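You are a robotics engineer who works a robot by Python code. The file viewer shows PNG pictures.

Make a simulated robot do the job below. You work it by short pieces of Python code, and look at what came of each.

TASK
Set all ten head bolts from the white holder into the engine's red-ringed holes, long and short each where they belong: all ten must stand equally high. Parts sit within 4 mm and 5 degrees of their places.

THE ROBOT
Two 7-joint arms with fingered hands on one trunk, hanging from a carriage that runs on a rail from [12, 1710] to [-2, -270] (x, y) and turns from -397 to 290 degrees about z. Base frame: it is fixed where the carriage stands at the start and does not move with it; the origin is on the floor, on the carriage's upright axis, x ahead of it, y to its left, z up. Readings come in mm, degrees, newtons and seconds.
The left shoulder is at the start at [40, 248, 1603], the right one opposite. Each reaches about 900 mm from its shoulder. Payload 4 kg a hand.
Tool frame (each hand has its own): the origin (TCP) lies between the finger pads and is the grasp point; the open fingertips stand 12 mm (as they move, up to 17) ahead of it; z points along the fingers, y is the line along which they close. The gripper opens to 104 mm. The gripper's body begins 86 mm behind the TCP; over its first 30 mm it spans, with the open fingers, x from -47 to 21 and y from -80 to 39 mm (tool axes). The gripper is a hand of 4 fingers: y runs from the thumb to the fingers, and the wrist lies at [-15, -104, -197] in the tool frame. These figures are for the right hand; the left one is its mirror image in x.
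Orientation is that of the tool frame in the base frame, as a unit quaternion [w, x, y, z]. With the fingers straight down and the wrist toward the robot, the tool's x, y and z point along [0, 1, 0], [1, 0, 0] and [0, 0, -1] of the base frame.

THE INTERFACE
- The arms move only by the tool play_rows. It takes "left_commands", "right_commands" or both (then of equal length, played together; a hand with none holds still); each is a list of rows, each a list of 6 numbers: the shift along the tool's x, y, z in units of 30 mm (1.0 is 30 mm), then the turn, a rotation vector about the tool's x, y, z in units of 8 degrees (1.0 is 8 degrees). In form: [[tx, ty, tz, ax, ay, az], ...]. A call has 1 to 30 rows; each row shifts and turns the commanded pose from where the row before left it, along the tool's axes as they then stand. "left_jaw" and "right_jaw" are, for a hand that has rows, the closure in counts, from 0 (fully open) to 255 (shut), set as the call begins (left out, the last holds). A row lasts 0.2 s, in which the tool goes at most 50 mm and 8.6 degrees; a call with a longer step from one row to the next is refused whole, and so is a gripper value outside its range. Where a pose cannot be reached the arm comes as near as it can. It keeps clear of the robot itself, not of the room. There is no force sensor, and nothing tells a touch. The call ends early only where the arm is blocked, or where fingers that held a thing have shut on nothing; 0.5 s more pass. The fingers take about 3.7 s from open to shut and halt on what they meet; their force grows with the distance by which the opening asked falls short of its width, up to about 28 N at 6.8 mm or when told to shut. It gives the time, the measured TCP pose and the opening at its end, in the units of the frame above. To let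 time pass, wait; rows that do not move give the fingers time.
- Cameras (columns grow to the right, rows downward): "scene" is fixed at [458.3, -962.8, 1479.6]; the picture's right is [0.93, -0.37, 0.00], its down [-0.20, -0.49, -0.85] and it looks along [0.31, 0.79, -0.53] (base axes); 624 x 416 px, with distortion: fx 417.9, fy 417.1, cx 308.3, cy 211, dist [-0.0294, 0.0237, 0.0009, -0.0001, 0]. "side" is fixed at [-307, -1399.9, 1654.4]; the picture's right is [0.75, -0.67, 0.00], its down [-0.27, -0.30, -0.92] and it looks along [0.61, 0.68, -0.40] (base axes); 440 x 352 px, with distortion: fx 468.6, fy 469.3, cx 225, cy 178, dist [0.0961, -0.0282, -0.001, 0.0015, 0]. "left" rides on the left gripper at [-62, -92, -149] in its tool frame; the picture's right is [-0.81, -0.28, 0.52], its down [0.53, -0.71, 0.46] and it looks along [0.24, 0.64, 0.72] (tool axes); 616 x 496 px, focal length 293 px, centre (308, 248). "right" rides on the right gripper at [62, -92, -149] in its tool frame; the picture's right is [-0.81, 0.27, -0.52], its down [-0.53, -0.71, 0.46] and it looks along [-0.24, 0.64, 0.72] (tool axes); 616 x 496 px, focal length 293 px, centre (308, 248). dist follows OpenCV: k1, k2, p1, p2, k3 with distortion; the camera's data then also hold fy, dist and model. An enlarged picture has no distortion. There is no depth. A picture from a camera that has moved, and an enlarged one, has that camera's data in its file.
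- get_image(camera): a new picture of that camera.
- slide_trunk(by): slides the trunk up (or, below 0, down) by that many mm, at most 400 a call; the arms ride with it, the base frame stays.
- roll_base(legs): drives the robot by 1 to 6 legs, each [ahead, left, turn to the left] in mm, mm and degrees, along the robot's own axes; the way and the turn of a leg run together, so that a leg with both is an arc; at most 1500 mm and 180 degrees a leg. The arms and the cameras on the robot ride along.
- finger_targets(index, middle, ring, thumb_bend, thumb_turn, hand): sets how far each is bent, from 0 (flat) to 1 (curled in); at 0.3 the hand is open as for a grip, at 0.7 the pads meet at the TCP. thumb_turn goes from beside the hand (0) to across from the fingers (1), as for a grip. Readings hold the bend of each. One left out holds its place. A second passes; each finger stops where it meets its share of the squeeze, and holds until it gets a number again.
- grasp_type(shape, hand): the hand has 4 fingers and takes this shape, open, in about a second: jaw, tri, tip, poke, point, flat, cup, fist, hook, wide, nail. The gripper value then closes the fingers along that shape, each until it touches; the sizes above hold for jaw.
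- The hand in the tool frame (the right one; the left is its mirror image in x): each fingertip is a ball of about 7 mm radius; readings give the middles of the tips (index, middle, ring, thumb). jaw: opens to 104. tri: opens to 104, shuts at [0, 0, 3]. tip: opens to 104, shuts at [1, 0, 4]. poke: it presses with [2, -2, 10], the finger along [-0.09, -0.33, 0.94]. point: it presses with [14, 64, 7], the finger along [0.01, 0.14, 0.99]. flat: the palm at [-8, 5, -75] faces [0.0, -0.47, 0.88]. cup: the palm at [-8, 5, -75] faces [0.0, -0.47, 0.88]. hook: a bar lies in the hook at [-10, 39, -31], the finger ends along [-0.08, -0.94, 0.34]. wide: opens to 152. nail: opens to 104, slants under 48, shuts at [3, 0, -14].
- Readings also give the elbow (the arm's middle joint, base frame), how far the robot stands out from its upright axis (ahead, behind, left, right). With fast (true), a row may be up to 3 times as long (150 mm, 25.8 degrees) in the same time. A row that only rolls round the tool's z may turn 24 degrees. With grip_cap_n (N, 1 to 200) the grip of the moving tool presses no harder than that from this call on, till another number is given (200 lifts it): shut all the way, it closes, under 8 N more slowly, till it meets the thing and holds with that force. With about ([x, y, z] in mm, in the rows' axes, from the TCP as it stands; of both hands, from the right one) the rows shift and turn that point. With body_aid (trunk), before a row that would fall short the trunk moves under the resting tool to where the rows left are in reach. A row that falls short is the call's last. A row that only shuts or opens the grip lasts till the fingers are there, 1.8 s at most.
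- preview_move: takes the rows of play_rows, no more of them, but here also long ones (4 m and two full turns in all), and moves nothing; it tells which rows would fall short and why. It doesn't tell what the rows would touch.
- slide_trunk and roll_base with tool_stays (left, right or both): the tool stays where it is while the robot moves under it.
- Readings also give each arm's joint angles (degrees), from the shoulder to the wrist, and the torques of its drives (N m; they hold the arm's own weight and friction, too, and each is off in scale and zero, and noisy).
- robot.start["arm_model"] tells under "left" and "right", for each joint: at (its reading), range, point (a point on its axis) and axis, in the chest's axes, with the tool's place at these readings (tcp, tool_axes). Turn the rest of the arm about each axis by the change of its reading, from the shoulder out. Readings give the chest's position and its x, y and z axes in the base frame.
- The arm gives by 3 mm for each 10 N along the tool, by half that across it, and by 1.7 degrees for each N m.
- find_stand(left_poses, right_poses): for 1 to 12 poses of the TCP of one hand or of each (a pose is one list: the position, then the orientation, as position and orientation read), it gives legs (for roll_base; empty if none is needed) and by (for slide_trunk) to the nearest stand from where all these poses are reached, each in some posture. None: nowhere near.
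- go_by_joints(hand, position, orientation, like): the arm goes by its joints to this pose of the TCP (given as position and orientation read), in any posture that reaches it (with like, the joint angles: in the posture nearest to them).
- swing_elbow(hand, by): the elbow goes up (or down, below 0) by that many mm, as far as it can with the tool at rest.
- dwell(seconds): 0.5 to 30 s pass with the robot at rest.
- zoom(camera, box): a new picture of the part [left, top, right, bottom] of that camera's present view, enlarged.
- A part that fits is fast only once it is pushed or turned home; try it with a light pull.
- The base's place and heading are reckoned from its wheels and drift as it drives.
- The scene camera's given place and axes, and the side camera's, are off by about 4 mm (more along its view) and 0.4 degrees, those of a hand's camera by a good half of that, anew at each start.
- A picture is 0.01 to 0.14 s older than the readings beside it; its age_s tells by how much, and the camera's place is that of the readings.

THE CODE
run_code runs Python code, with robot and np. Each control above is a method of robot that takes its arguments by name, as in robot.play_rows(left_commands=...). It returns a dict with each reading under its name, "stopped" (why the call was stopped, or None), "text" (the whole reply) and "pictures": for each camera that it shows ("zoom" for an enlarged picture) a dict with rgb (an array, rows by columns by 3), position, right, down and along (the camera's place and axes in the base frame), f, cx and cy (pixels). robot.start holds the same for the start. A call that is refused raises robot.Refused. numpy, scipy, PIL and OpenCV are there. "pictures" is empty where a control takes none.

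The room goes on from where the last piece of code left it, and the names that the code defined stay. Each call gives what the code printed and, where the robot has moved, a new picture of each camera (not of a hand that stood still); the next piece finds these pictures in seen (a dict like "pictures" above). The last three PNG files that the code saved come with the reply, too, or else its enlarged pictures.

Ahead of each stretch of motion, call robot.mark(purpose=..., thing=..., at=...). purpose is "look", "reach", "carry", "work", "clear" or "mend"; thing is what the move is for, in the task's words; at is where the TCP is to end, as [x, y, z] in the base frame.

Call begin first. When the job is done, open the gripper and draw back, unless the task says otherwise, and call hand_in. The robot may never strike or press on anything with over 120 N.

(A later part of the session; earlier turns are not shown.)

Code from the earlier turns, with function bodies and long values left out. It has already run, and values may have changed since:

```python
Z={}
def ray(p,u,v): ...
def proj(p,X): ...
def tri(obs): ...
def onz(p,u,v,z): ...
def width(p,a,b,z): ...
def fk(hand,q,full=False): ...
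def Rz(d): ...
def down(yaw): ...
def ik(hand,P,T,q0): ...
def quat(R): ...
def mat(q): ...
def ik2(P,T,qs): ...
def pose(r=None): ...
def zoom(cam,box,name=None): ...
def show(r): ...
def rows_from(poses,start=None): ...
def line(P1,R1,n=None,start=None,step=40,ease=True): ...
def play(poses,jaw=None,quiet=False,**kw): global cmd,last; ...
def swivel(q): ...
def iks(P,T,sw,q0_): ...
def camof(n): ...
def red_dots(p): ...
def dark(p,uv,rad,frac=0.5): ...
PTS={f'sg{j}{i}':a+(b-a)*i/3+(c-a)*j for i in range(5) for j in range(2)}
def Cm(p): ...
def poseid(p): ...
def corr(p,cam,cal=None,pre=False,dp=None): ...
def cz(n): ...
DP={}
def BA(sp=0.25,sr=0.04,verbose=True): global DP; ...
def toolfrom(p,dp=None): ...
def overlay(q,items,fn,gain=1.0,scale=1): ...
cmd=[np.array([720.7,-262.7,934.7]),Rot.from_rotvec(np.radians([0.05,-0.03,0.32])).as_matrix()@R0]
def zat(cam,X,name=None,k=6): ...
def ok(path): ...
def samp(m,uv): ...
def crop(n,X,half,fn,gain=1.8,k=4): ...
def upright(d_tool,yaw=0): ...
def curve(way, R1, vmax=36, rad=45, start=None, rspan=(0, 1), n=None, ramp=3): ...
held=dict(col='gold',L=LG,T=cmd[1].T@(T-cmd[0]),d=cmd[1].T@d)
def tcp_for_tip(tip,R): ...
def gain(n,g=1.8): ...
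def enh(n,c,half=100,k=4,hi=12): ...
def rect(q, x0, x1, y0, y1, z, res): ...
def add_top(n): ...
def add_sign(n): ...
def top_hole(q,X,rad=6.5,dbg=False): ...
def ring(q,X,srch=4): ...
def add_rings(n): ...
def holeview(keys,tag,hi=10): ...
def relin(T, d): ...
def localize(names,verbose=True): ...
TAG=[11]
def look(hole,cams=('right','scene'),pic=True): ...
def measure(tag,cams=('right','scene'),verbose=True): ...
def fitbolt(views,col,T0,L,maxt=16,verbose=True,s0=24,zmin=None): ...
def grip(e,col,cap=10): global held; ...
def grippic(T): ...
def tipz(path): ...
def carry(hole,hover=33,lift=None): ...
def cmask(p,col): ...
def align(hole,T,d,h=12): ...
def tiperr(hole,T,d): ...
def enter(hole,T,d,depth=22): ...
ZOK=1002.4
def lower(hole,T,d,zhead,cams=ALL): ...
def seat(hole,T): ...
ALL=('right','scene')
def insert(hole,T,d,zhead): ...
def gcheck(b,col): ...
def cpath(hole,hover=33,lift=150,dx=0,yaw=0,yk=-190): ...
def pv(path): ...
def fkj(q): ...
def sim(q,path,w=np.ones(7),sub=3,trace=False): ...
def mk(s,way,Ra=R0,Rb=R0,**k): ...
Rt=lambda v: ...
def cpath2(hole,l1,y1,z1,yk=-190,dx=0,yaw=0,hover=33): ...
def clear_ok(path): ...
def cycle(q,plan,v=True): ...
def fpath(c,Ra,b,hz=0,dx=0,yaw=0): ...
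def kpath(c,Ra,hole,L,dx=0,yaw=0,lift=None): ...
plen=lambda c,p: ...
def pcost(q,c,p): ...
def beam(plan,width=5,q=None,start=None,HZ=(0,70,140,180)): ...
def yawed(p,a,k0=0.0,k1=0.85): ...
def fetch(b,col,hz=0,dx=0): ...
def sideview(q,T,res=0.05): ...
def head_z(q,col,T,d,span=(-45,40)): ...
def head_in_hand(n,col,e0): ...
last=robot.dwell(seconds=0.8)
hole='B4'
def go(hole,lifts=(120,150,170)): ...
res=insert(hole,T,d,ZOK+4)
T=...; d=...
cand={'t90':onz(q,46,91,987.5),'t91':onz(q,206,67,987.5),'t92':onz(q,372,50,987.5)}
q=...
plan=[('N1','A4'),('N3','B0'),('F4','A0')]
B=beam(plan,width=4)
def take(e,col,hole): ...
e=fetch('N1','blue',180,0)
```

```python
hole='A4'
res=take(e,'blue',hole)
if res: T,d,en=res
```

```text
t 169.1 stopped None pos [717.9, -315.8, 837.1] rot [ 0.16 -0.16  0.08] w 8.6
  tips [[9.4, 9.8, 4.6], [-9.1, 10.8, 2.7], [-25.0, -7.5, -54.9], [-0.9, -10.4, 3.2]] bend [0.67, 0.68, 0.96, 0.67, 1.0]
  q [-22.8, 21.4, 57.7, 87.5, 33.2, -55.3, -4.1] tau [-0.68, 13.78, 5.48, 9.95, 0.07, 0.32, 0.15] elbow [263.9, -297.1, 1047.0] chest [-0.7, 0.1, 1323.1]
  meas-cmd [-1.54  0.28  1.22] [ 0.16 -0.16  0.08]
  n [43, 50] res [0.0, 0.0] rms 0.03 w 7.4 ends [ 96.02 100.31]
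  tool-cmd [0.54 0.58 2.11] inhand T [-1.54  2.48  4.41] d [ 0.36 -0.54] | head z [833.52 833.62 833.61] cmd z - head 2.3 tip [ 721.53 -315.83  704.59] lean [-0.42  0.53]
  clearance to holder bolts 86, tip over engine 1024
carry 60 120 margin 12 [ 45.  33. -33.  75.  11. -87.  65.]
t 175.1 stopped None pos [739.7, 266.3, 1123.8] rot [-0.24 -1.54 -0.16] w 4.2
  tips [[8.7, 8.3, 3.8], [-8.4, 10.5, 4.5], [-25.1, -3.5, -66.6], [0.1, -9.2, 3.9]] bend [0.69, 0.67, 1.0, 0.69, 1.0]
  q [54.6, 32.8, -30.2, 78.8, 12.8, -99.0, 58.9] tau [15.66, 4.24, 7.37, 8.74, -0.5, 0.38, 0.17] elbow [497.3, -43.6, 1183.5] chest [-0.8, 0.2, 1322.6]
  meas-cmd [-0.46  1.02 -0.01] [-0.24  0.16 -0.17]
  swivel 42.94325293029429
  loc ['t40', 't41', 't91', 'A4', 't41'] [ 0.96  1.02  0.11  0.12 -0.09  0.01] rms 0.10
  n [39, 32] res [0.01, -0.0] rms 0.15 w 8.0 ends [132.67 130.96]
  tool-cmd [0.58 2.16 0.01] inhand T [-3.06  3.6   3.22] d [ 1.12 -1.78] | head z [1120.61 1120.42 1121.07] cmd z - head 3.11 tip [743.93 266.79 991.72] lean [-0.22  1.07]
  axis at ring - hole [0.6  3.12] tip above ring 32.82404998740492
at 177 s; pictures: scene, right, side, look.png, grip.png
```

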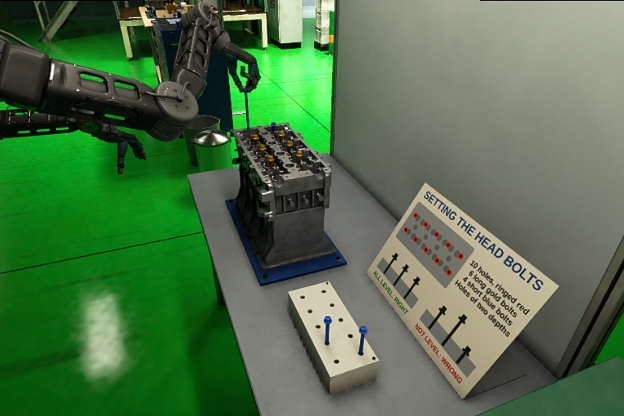

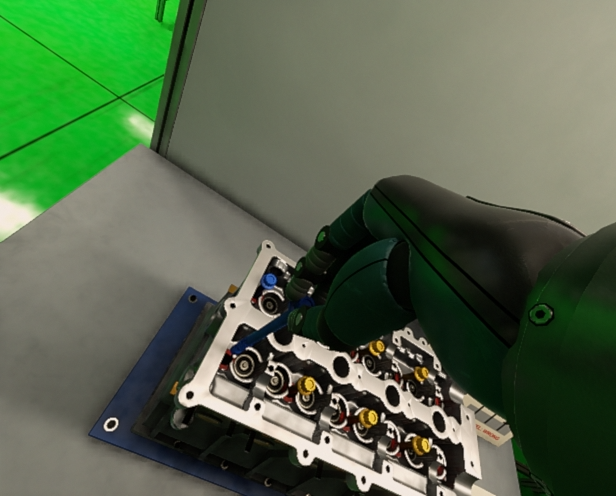

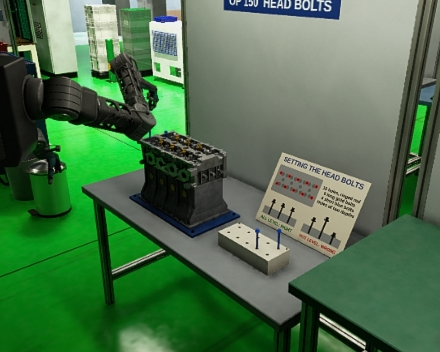

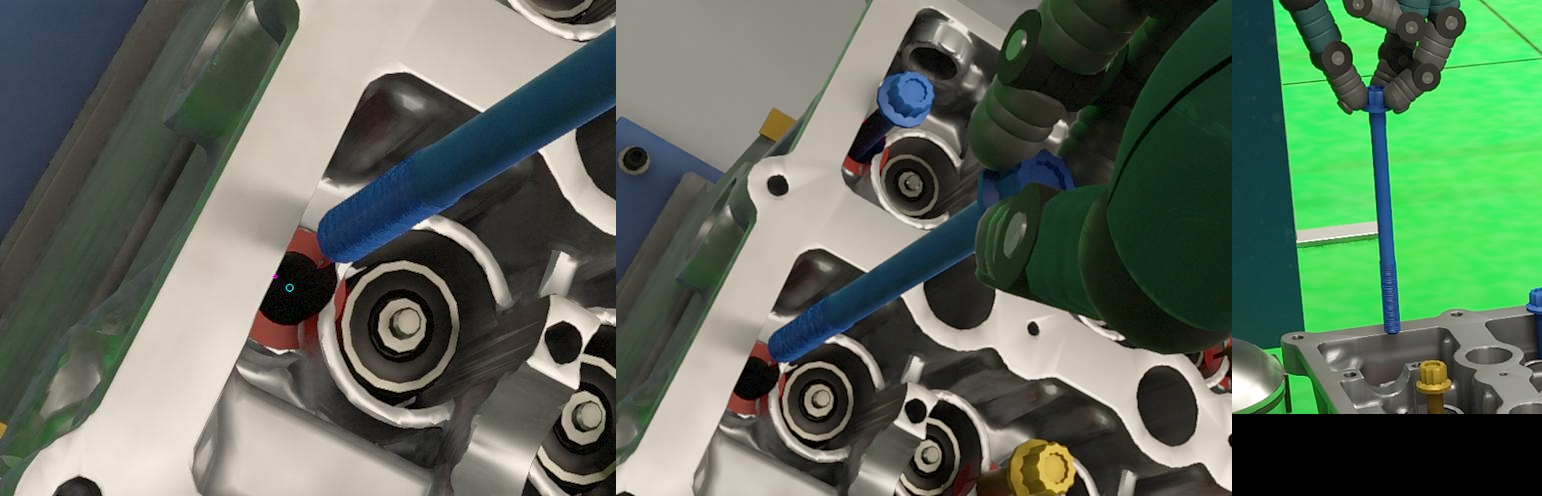

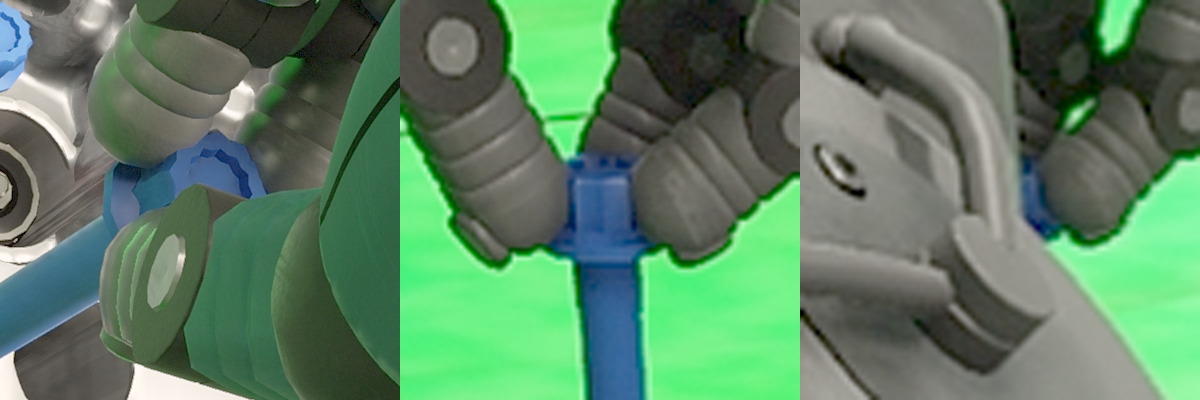

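```python
res=insert(hole,T,d,ZOK+3.5)
if res:
    T,d,en=res
    if abs(T[2]-ZOK-3.5)<2.5:
        hz=seat(hole,T)
        for plan in ([('N3','B0'),('F4','A0')],[('F4','B0'),('N3','A0')],[('N3','A0'),('F4','B0')]):
            B=beam(plan,width=4);print(round(B[0][0]),B[0][3])
```

```text
ERR 2.6 at h 33 lean 1.1
t 177.7 stopped None pos [737.3, 264.9, 1102.7] rot [-0.97 -1.62 -0.16] w 3.6
  tips [[8.7, 8.3, 3.8], [-8.4, 10.5, 4.5], [-25.1, -3.5, -66.6], [0.1, -9.2, 3.9]] bend [0.69, 0.67, 1.0, 0.69, 1.0]
  q [52.7, 32.6, -30.8, 78.4, 11.9, -97.8, 59.5] tau [16.43, 4.31, 7.17, 8.24, -0.58, 0.25, 0.14] elbow [493.1, -47.8, 1176.2] chest [-0.9, 0.1, 1322.6]
  meas-cmd [-1.63 -0.35  1.72] [ 0.1   0.3  -0.16]
  loc ['t40', 't41', 't91', 't41'] [ 1.26  0.83  0.38  0.06 -0.17 -0.01] rms 0.06
  n [43, 26] res [0.0, 0.0] rms 0.13 w 8.1 ends [132.56 131.21]
  tool-cmd [0.46 1.8  0.77] inhand T [-2.37  3.59  3.26] d [ 0.49 -1.76] | head z [1098.54 1098.65 1098.75] cmd z - head 2.33 tip [743.08 263.17 969.65] lean [ 0.01 -0.64]
  axis at ring - hole [-0.12 -1.23] tip above ring 10.75449981464078
ERR 1.1 at h 11 lean 0.6
t 179.2 stopped None pos [737.3, 265.7, 1073.9] rot [-0.57 -1.86  0.  ] w 3.6
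  tips [[8.7, 8.3, 3.8], [-8.4, 10.5, 4.5], [-25.1, -3.5, -66.6], [0.1, -9.2, 3.9]] bend [0.69, 0.67, 1.0, 0.69, 1.0]
  q [50.4, 33.3, -32.0, 78.2, 12.2, -94.7, 61.8] tau [15.61, 5.05, 7.55, 8.47, -0.45, 0.24, 0.13] elbow [492.7, -54.1, 1164.7] chest [-0.7, 0.1, 1322.8]
  meas-cmd [-1.76  0.8  -0.34] [-0.13  0.05 -0.  ]
  loc ['t40', 't41', 't91', 't41'] [ 1.27  0.64  0.05  0.03 -0.07  0.03] rms 0.05
  n [40, 20] res [-0.0, 0.02] rms 0.21 w 8.2 ends [111.57 104.91]
  tool-cmd [ 0.18  1.52 -0.55] inhand T [-2.33  3.78  3.13] d [ 0.24 -1.92] | head z [1070.69 1070.47 1070.97] cmd z - head 3.53 tip [743.02 263.3  941.71] lean [-0.05 -0.33]
  axis at ring - hole [-0.17 -0.88] tip above ring -17.190158772444533
t 181.1 stopped None pos [737.8, 266.3, 1010.0] rot [-0.57 -1.86  0.  ] w 3.6
  tips [[8.7, 8.3, 3.8], [-8.4, 10.5, 4.5], [-25.1, -3.5, -66.6], [0.1, -9.2, 3.9]] bend [0.69, 0.67, 1.0, 0.69, 1.0]
  q [45.5, 32.0, -32.7, 75.0, 9.9, -88.1, 64.6] tau [15.51, 4.64, 7.1, 8.7, -0.59, 0.34, 0.17] elbow [476.5, -59.3, 1142.5] chest [-0.8, 0.1, 1322.8]
  meas-cmd [-1.35  1.01  0.57] [-0.13  0.05 -0.  ]
  loc ['t91'] [ 0.17  0.35  0.03  0.02 -0.01  0.02] rms 0.01
  n [0, 50] res [0.0, -0.0] rms 0.06 w 7.8 ends [ 96.46 102.28]
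  tool-cmd [-0.01  1.91 -0.96] inhand T [-1.9   3.5   3.43] d [ 2.63 -0.91] | head z [1005.24 1005.12] cmd z - head 4.25 tip [744.75 269.6  876.27] lean [0.89 1.93]
  axis at ring - hole [0.26 2.54] tip above ring -82.63080144089417
t 182.5 stopped None pos [737.9, 266.3, 1010.2] rot [-0.57 -1.86  0.  ] w 22.2
  tips [[9.1, 19.2, 4.3], [-8.8, 19.4, 3.1], [-24.8, -6.7, -55.1], [-0.1, -19.3, 3.0]] bend [0.6, 0.61, 0.95, 0.62, 1.0]
  q [45.5, 32.0, -32.7, 75.0, 9.9, -88.1, 64.5] tau [15.2, 5.39, 6.98, 8.76, -0.51, 0.25, 0.12] elbow [476.5, -59.3, 1142.5] chest [-0.8, 0.1, 1322.8]
  meas-cmd [-1.25  1.01  0.77] [-0.13  0.05 -0.  ]
SEATED head z [986.04]
2937 [('N3', 'B0', 140, 0, 0, 36, 13, 59, 23), ('F4', 'A0', 0, 0, 0, 50, 32, 81, 25)]
2930 [('F4', 'B0', 70, 50, 0, 44, 19, 97, 31), ('N3', 'A0', 70, 0, 0, 58, 23, 84, 20)]
2926 [('N3', 'A0', 140, 0, 0, 36, 13, 52, 16), ('F4', 'B0', 0, 0, 0, 48, 30, 101, 28)]
at 183 s; pictures: scene, right, side, look.png, seat.png
```

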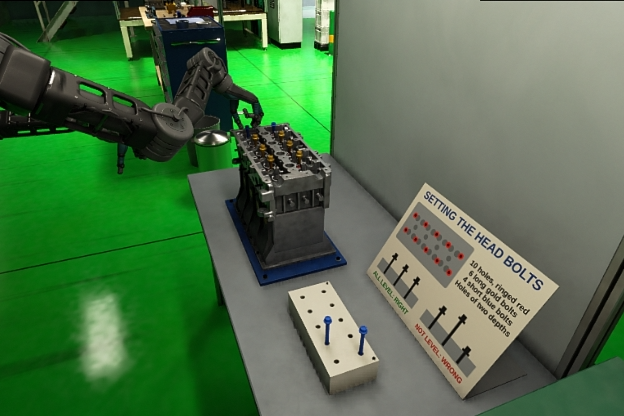

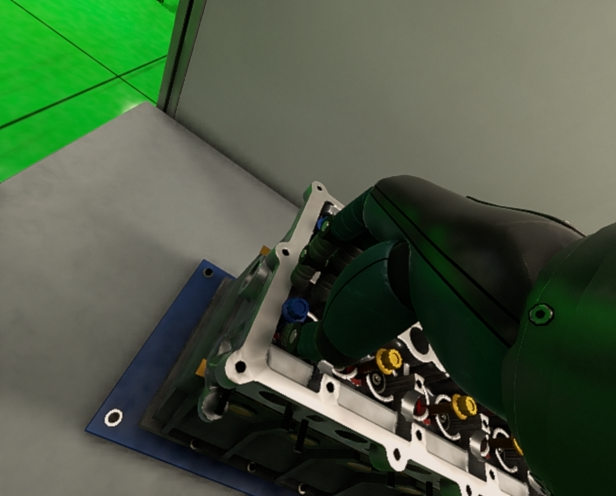

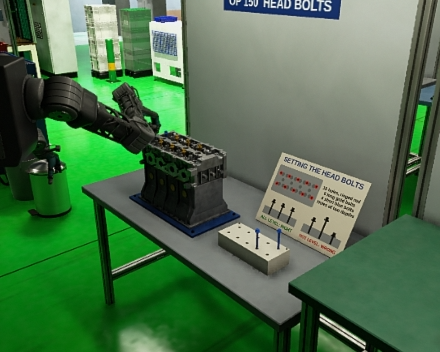

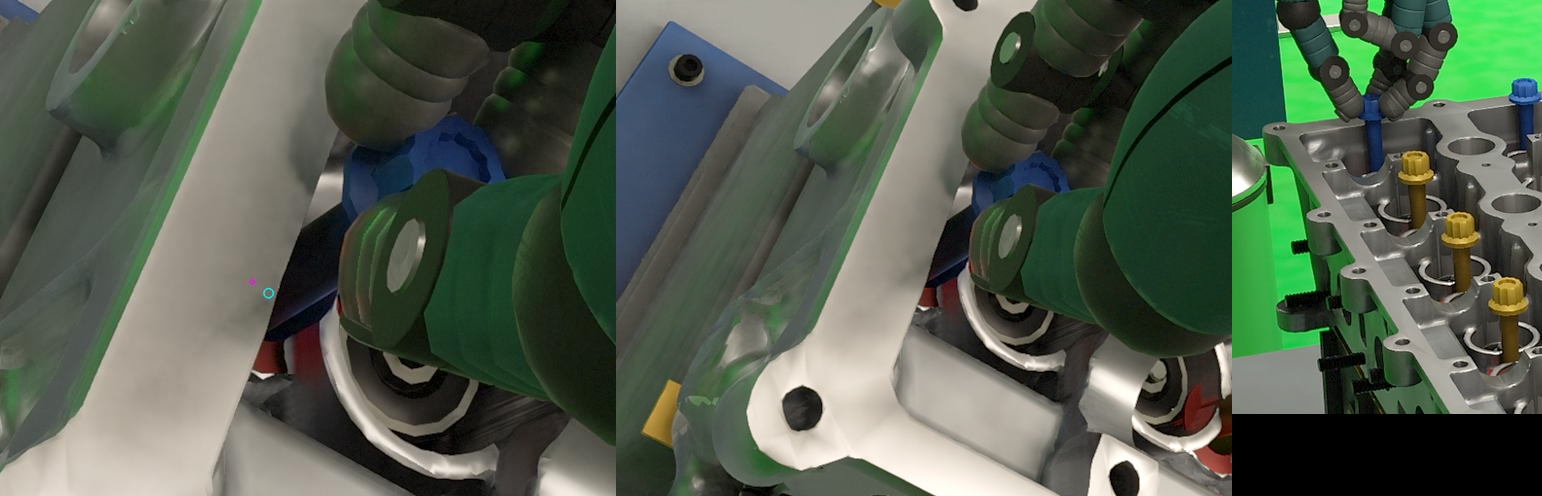

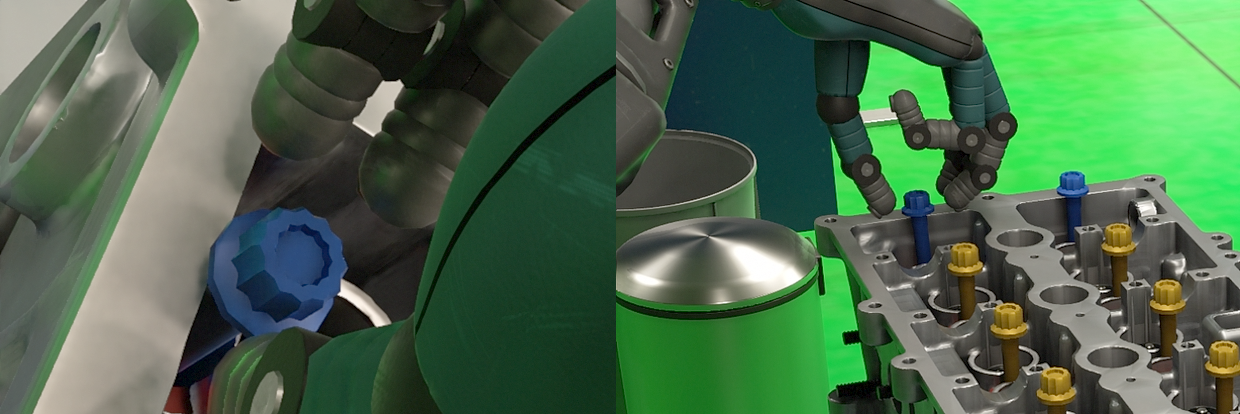

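```python
X,er=tri([(cz('rx'),303,256),(cz('sx'),302,194)]);print(X,er)
if abs(X[2]-ZOK)<3:
    GOFF=np.array([-2.0,-0.2,2.8]);WANT=np.array([3.0,-0.6,-2.3])
    e=fetch('N3','blue',140,0)
```

```text
[ 740.87  266.93 1002.21] [0.5707857321450063, 0.5707857321449731]
predicted [-23.  26.  68.  74.  43. -55. -22.] 36 13 first rows [[0.0, 0.0, 10.0], [0.0, 0.0, 34.0], [-0.0, -7.0, 72.0]]
t 187.9 stopped None pos [715.8, -415.1, 835.0] rot [0.   0.   0.16] w 22.2
  tips [[9.1, 19.2, 4.3], [-8.8, 19.4, 3.1], [-24.8, -6.7, -55.1], [0.0, -19.1, 2.9]] bend [0.6, 0.61, 0.95, 0.62, 1.0]
  q [-22.1, 25.6, 69.1, 74.3, 42.7, -55.4, -22.1] tau [-1.06, 16.6, 5.35, 10.78, 0.17, 0.49, 0.14] elbow [283.0, -306.8, 1058.7] chest [0.4, 0.2, 1322.6]
  meas-cmd [-2.66  1.06 -1.2 ] [0.   0.   0.16]
  swivel 34.85099130386118
  n [50, 50] res [0.0, -0.0] rms 0.03 w 7.5 ends [95.94 99.79]
  tool-cmd [-1.28  2.32 -0.43] bolt-tool [ 4.24 -0.96 -2.37] bolt-map [0.96 1.17 0.  ]
  head in hand [ 3.54 -0.56 -2.49] rms 0.58 prior [ 4.79 -0.45 -2.06]
at 188 s; pictures: scene, right, side, look.png
```

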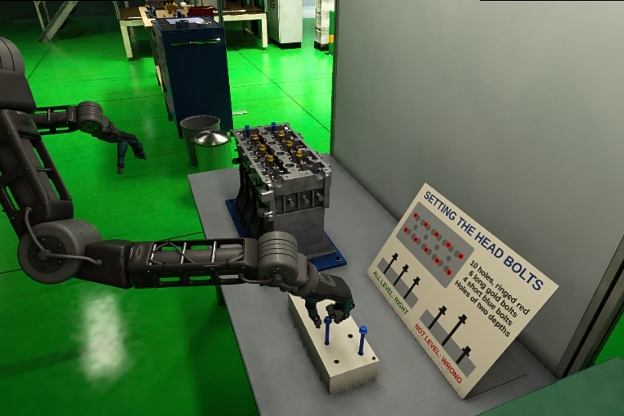

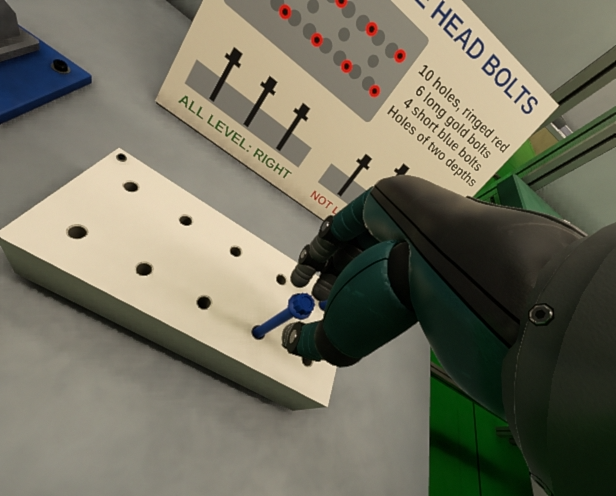

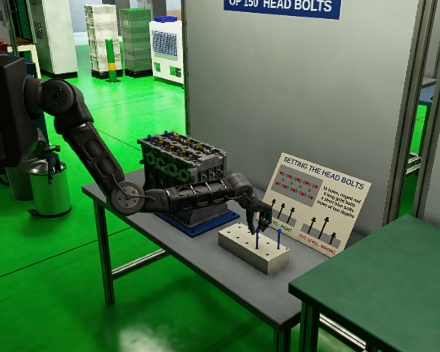

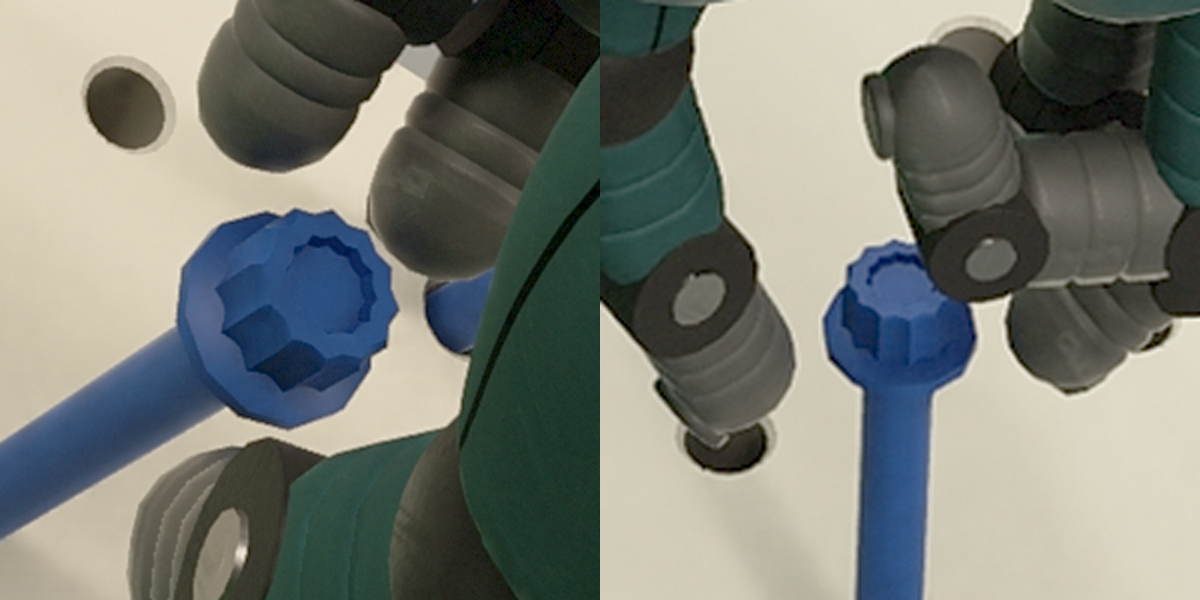

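```python
_kpath=kpath
def kpath(c,Ra,hole,L,dx=0,yaw=0,lift=None): return _kpath(c,Ra,hole,L+(2.5 if hole[1]=='0' else 0),dx,yaw,lift or 145)
hole='B0'
res=take(e,'blue',hole)
if res: T,d,en=res
```

```text
t 189.3 stopped None pos [718.3, -415.2, 837.0] rot [ 0.   -0.16  0.08] w 8.3
  tips [[9.1, 9.6, 3.9], [-8.7, 10.4, 3.0], [-24.9, -6.5, -61.1], [-1.0, -10.0, 1.8]] bend [0.68, 0.68, 0.99, 0.67, 1.0]
  q [-22.1, 25.5, 69.1, 74.6, 42.6, -55.4, -22.0] tau [-2.06, 14.77, 4.53, 9.46, 0.12, 0.21, 0.12] elbow [280.6, -308.3, 1060.5] chest [0.7, 0.1, 1322.7]
  meas-cmd [-0.6   0.93  0.95] [ 0.   -0.16  0.08]
  n [42, 50] res [0.0, -0.0] rms 0.03 w 7.4 ends [96.08 99.75]
  tool-cmd [-1.04 -0.48  1.36] inhand T [-1.91  2.73  2.57] d [ 0.55 -0.6 ] | head z [834.78 834.89] cmd z - head 1.21 tip [ 719.34 -417.4   705.85] lean [-0.55  0.5 ]
  clearance to holder bolts 63, tip over engine 1027
carry 0 120 margin 22 [ -3.  55.  17.  93.  29. -74.  43.]
t 194.2 stopped None pos [818.0, -53.8, 1125.5] rot [ 0.   -1.78  0.16] w 6.5
  tips [[7.6, 10.1, 3.8], [-9.2, 11.0, 3.0], [-25.7, -4.2, -64.7], [-0.5, -8.7, 2.1]] bend [0.69, 0.67, 1.0, 0.68, 1.0]
  q [3.4, 63.2, 19.9, 96.8, 36.3, -86.0, 41.9] tau [7.55, 18.7, 9.64, 6.55, -0.39, 0.43, 0.13] elbow [467.3, -289.6, 1189.1] chest [0.3, 0.4, 1323.9]
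  meas-cmd [-1.96  1.5  -0.81] [-0.   -0.08  0.16]
  swivel 54.85190830290445
  loc ['h3', 't1', 't2', 't6', 'h3', 'B0'] [ 0.18  0.58  0.15  0.09 -0.03 -0.04] rms 0.05
  n [45, 40] res [0.01, 0.0] rms 0.12 w 8.1 ends [130.74 130.31]
  tool-cmd [-0.69  2.26 -0.63] inhand T [-2.71  3.77  2.82] d [ 1.29 -2.68] | head z [1123.04 1122.8  1122.9  1123.14] cmd z - head 3.34 tip [821.02 -52.96 994.02] lean [-0.94  1.23]
  axis at ring - hole [-2.56  4.09] tip above ring 35.12126571260046
at 196 s; pictures: scene, right, side, look.png, grip.png
```

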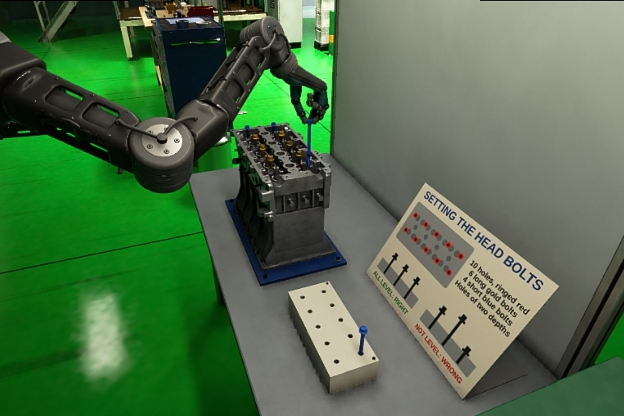

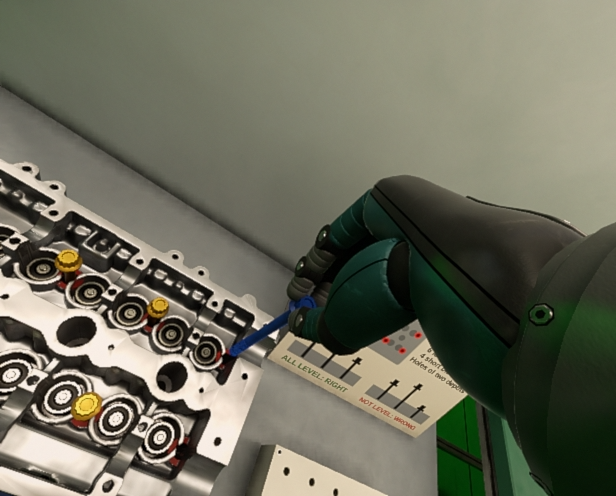

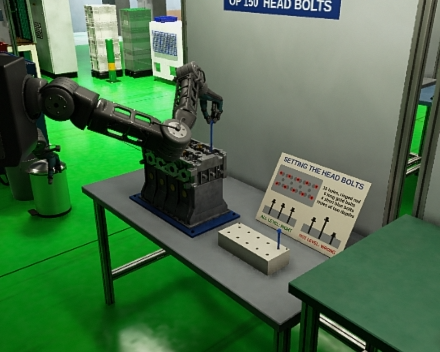

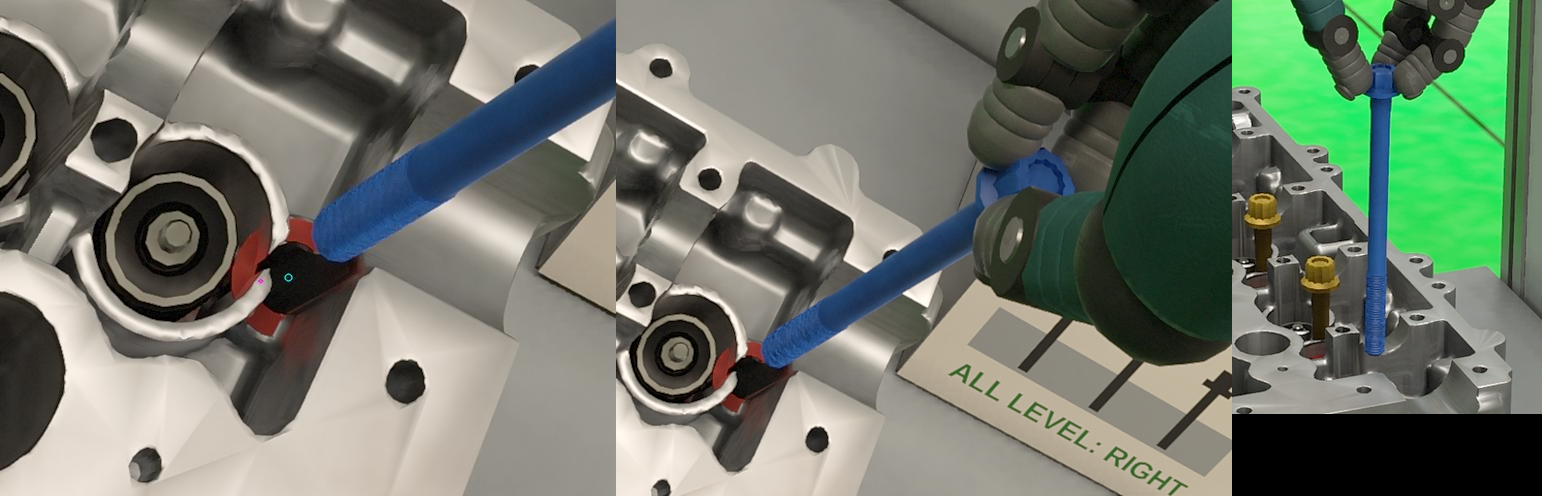

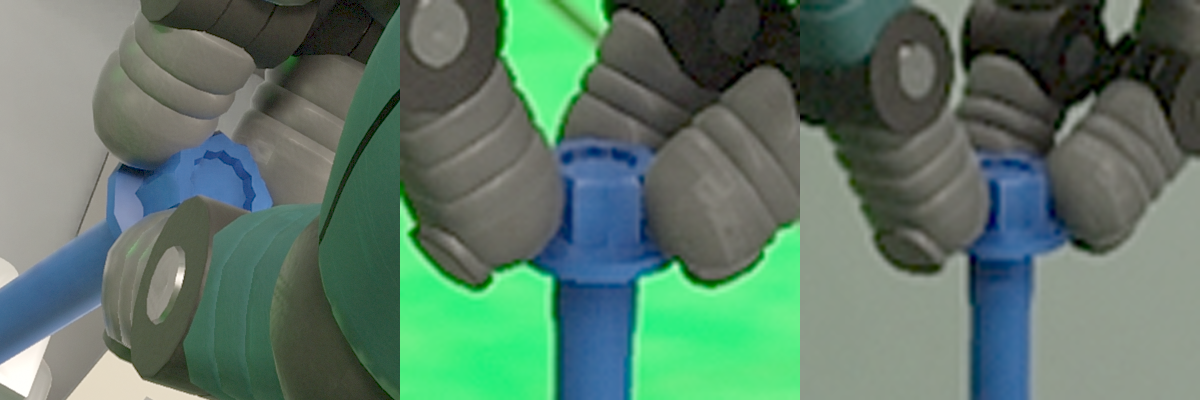

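```python
def insert0(hole,T,d,zhead):
    H=PTS[hole]
    for i in range(4):
        h=T[2]+held['L']*d[2]-H[2];er=tiperr(hole,T,d);lean=np.degrees(np.linalg.norm(d[:2]))
        print('ERR',er,'at h %.0f lean %.1f'%(h,lean))
        if not fitbolt.good: print('bad fit');return None
        if h<27 and np.linalg.norm(er-[0,0.4])<2.0 and lean<1.5: break
        if i==3: print('not aligned');return None
        relin(T,d);Ru=upright(held['d']);path=line(tcp_for_tip(H+[0,0.8,[23,20,19][i]],Ru),Ru,n=3)
        if not ok(path): return None
        play(path);T,d,en=look(hole,ALL)
    r=enter(hole,T,d,14)
    if r is None: return None
    T,d,en=r;X=T+d*(H[2]-T[2])/d[2];h=T[2]+held['L']*d[2]-H[2]
    if not fitbolt.good or h>-10 or np.linalg.norm((X-H)[:2])>2.8: print('NOT IN');return None
    return lower(hole,T,d,zhead,ALL)
res=insert0(hole,T,d,ZOK+3.5)
if res:
    T,d,en=res
    if abs(T[2]-ZOK-3.5)<2.5: hz=seat(hole,T)
```

```text
ERR [-1.98  3.34] at h 35 lean 1.5
t 197.2 stopped None pos [818.3, -54.5, 1114.3] rot [-1.3  -2.59  0.32] w 6.7
  tips [[7.6, 10.1, 3.8], [-9.2, 11.0, 3.0], [-25.7, -4.2, -64.7], [-0.5, -8.7, 2.1]] bend [0.69, 0.67, 1.0, 0.68, 1.0]
  q [2.0, 62.5, 19.5, 97.3, 34.3, -84.9, 42.3] tau [7.74, 18.8, 10.05, 6.87, -0.42, 0.49, 0.1] elbow [461.1, -290.6, 1185.7] chest [0.2, 0.5, 1323.8]
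  meas-cmd [-1.47  0.49  0.13] [-0.07  0.05  0.32]
  loc ['h3', 't1', 't2', 't6', 'h3', 't2', 'B0'] [ 0.9  -0.24  0.11  0.01 -0.06 -0.06] rms 0.06
  n [46, 41] res [0.01, -0.01] rms 0.11 w 8.2 ends [133.33 126.52]
  tool-cmd [-0.33  2.02 -0.08] inhand T [-2.71  3.85  2.8 ] d [ 1.28 -2.6 ] | head z [1111.61 1111.47 1111.47 1111.61] cmd z - head 2.63 tip [823.59 -55.72 982.54] lean [0.07 0.  ]
  axis at ring - hole [0.62 0.58] tip above ring 23.640195175195913
ERR [0.59 0.58] at h 24 lean 0.1
t 198.7 stopped None pos [819.3, -53.4, 1080.9] rot [-1.14 -2.76  0.24] w 7.9
  tips [[9.6, 8.3, 3.7], [-9.9, 11.4, 3.3], [-25.7, -4.2, -64.7], [0.0, -10.1, 1.7]] bend [0.69, 0.68, 1.0, 0.67, 1.0]
  q [-0.4, 59.8, 19.1, 96.9, 31.8, -81.5, 42.9] tau [5.42, 15.54, 6.24, 4.37, -0.11, 0.0, 0.12] elbow [453.3, -288.8, 1166.6] chest [1.8, -0.1, 1324.9]
  meas-cmd [-0.05  2.16  4.36] [ 0.1  -0.19  0.25]
  loc ['h3', 't1', 't2', 'B1', 'h3', 't2', 'B0'] [ 0.43  0.18  0.1  -0.01 -0.02  0.08] rms 0.07
  n [45, 40] res [0.02, -0.01] rms 0.16 w 8.2 ends [128.54 102.35]
  tool-cmd [0.33 2.59 3.81] inhand T [-2.83  3.32  2.12] d [-1.08 -2.64] | head z [1078.47 1078.43 1078.38 1078.52] cmd z - head -1.91 tip [823.44 -60.87 949.55] lean [ 0.15 -2.24]
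  axis at ring - hole [ 0.41 -4.2 ] tip above ring -9.35061922928901
NOT IN
at 199 s; pictures: scene, right, side, look.png
```

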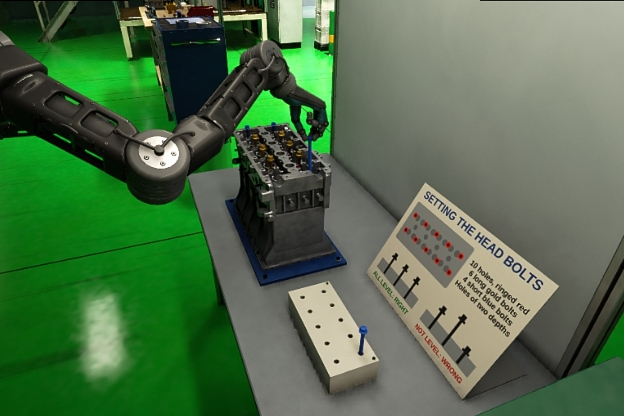

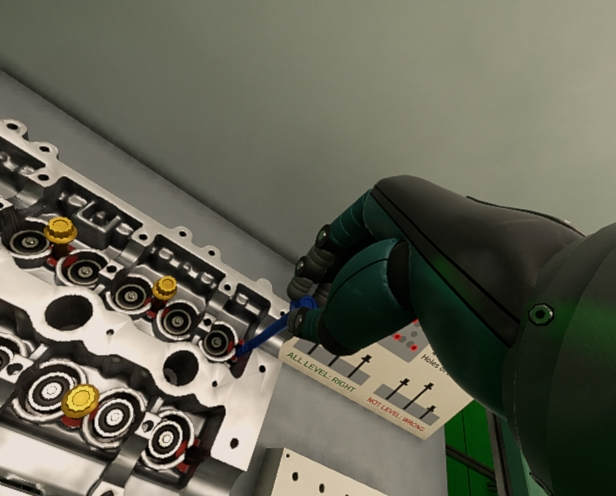

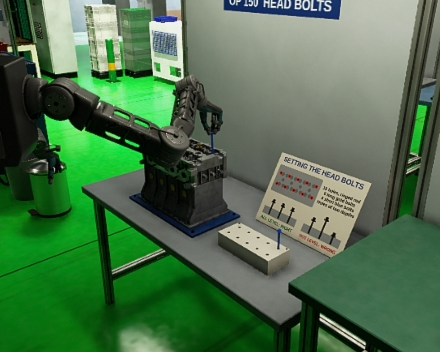

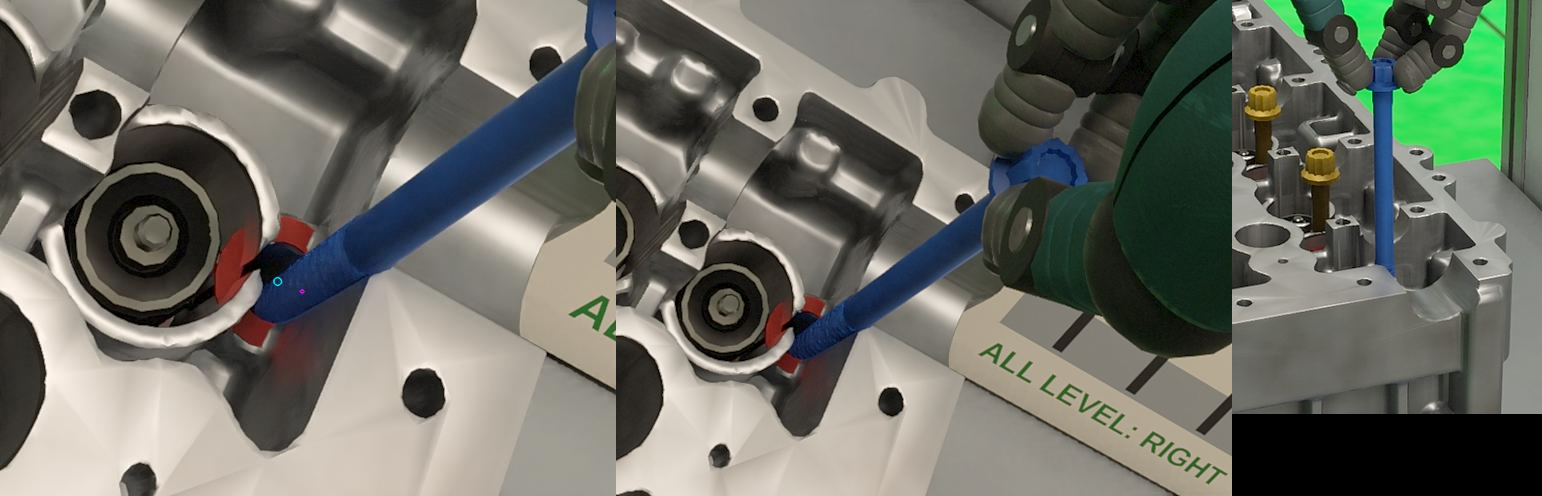

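```python
robot.mark(purpose='mend',thing='short blue head bolt caught on the edge of its hole',at=(cmd[0]+[0,0,11]).round(1).tolist())
play(line(cmd[0]+[0,0,11],cmd[1],n=2,ease=False))
T,d,en=look(hole,ALL);grippic(T)
```

```text
t 199.4 stopped None pos [817.4, -54.9, 1089.1] rot [-1.3  -2.59  0.32] w 7.9
  tips [[9.6, 8.3, 3.7], [-9.9, 11.4, 3.3], [-25.7, -4.2, -64.7], [0.0, -10.1, 1.7]] bend [0.69, 0.68, 1.0, 0.67, 1.0]
  q [-0.5, 61.0, 19.4, 97.0, 33.0, -82.1, 43.1] tau [7.92, 19.3, 9.23, 6.07, -0.34, 0.35, 0.08] elbow [456.9, -292.5, 1174.2] chest [1.3, -0.1, 1324.8]
  meas-cmd [-1.95  0.66  1.56] [-0.07 -0.02  0.32]
  loc ['h3', 'h4', 't1', 't2', 'B1', 'h3', 'h4', 't2', 'B0'] [-0.05 -0.2  -0.88  0.    0.04 -0.08] rms 0.10
  n [45, 41] res [0.04, -0.01] rms 0.19 w 8.2 ends [132.71 102.33]
  tool-cmd [-0.63  1.5  -0.51] inhand T [-2.82  2.9   2.92] d [-0.85 -1.46] | head z [1084.37 1084.17 1084.22 1084.42] cmd z - head 3.24 tip [824.1  -61.57 955.4 ] lean [ 1.04 -2.05]
  axis at ring - hole [ 1.03 -5.14] tip above ring -3.499560084791824
at 199 s; pictures: scene, right, side, look.png, grip.png
```

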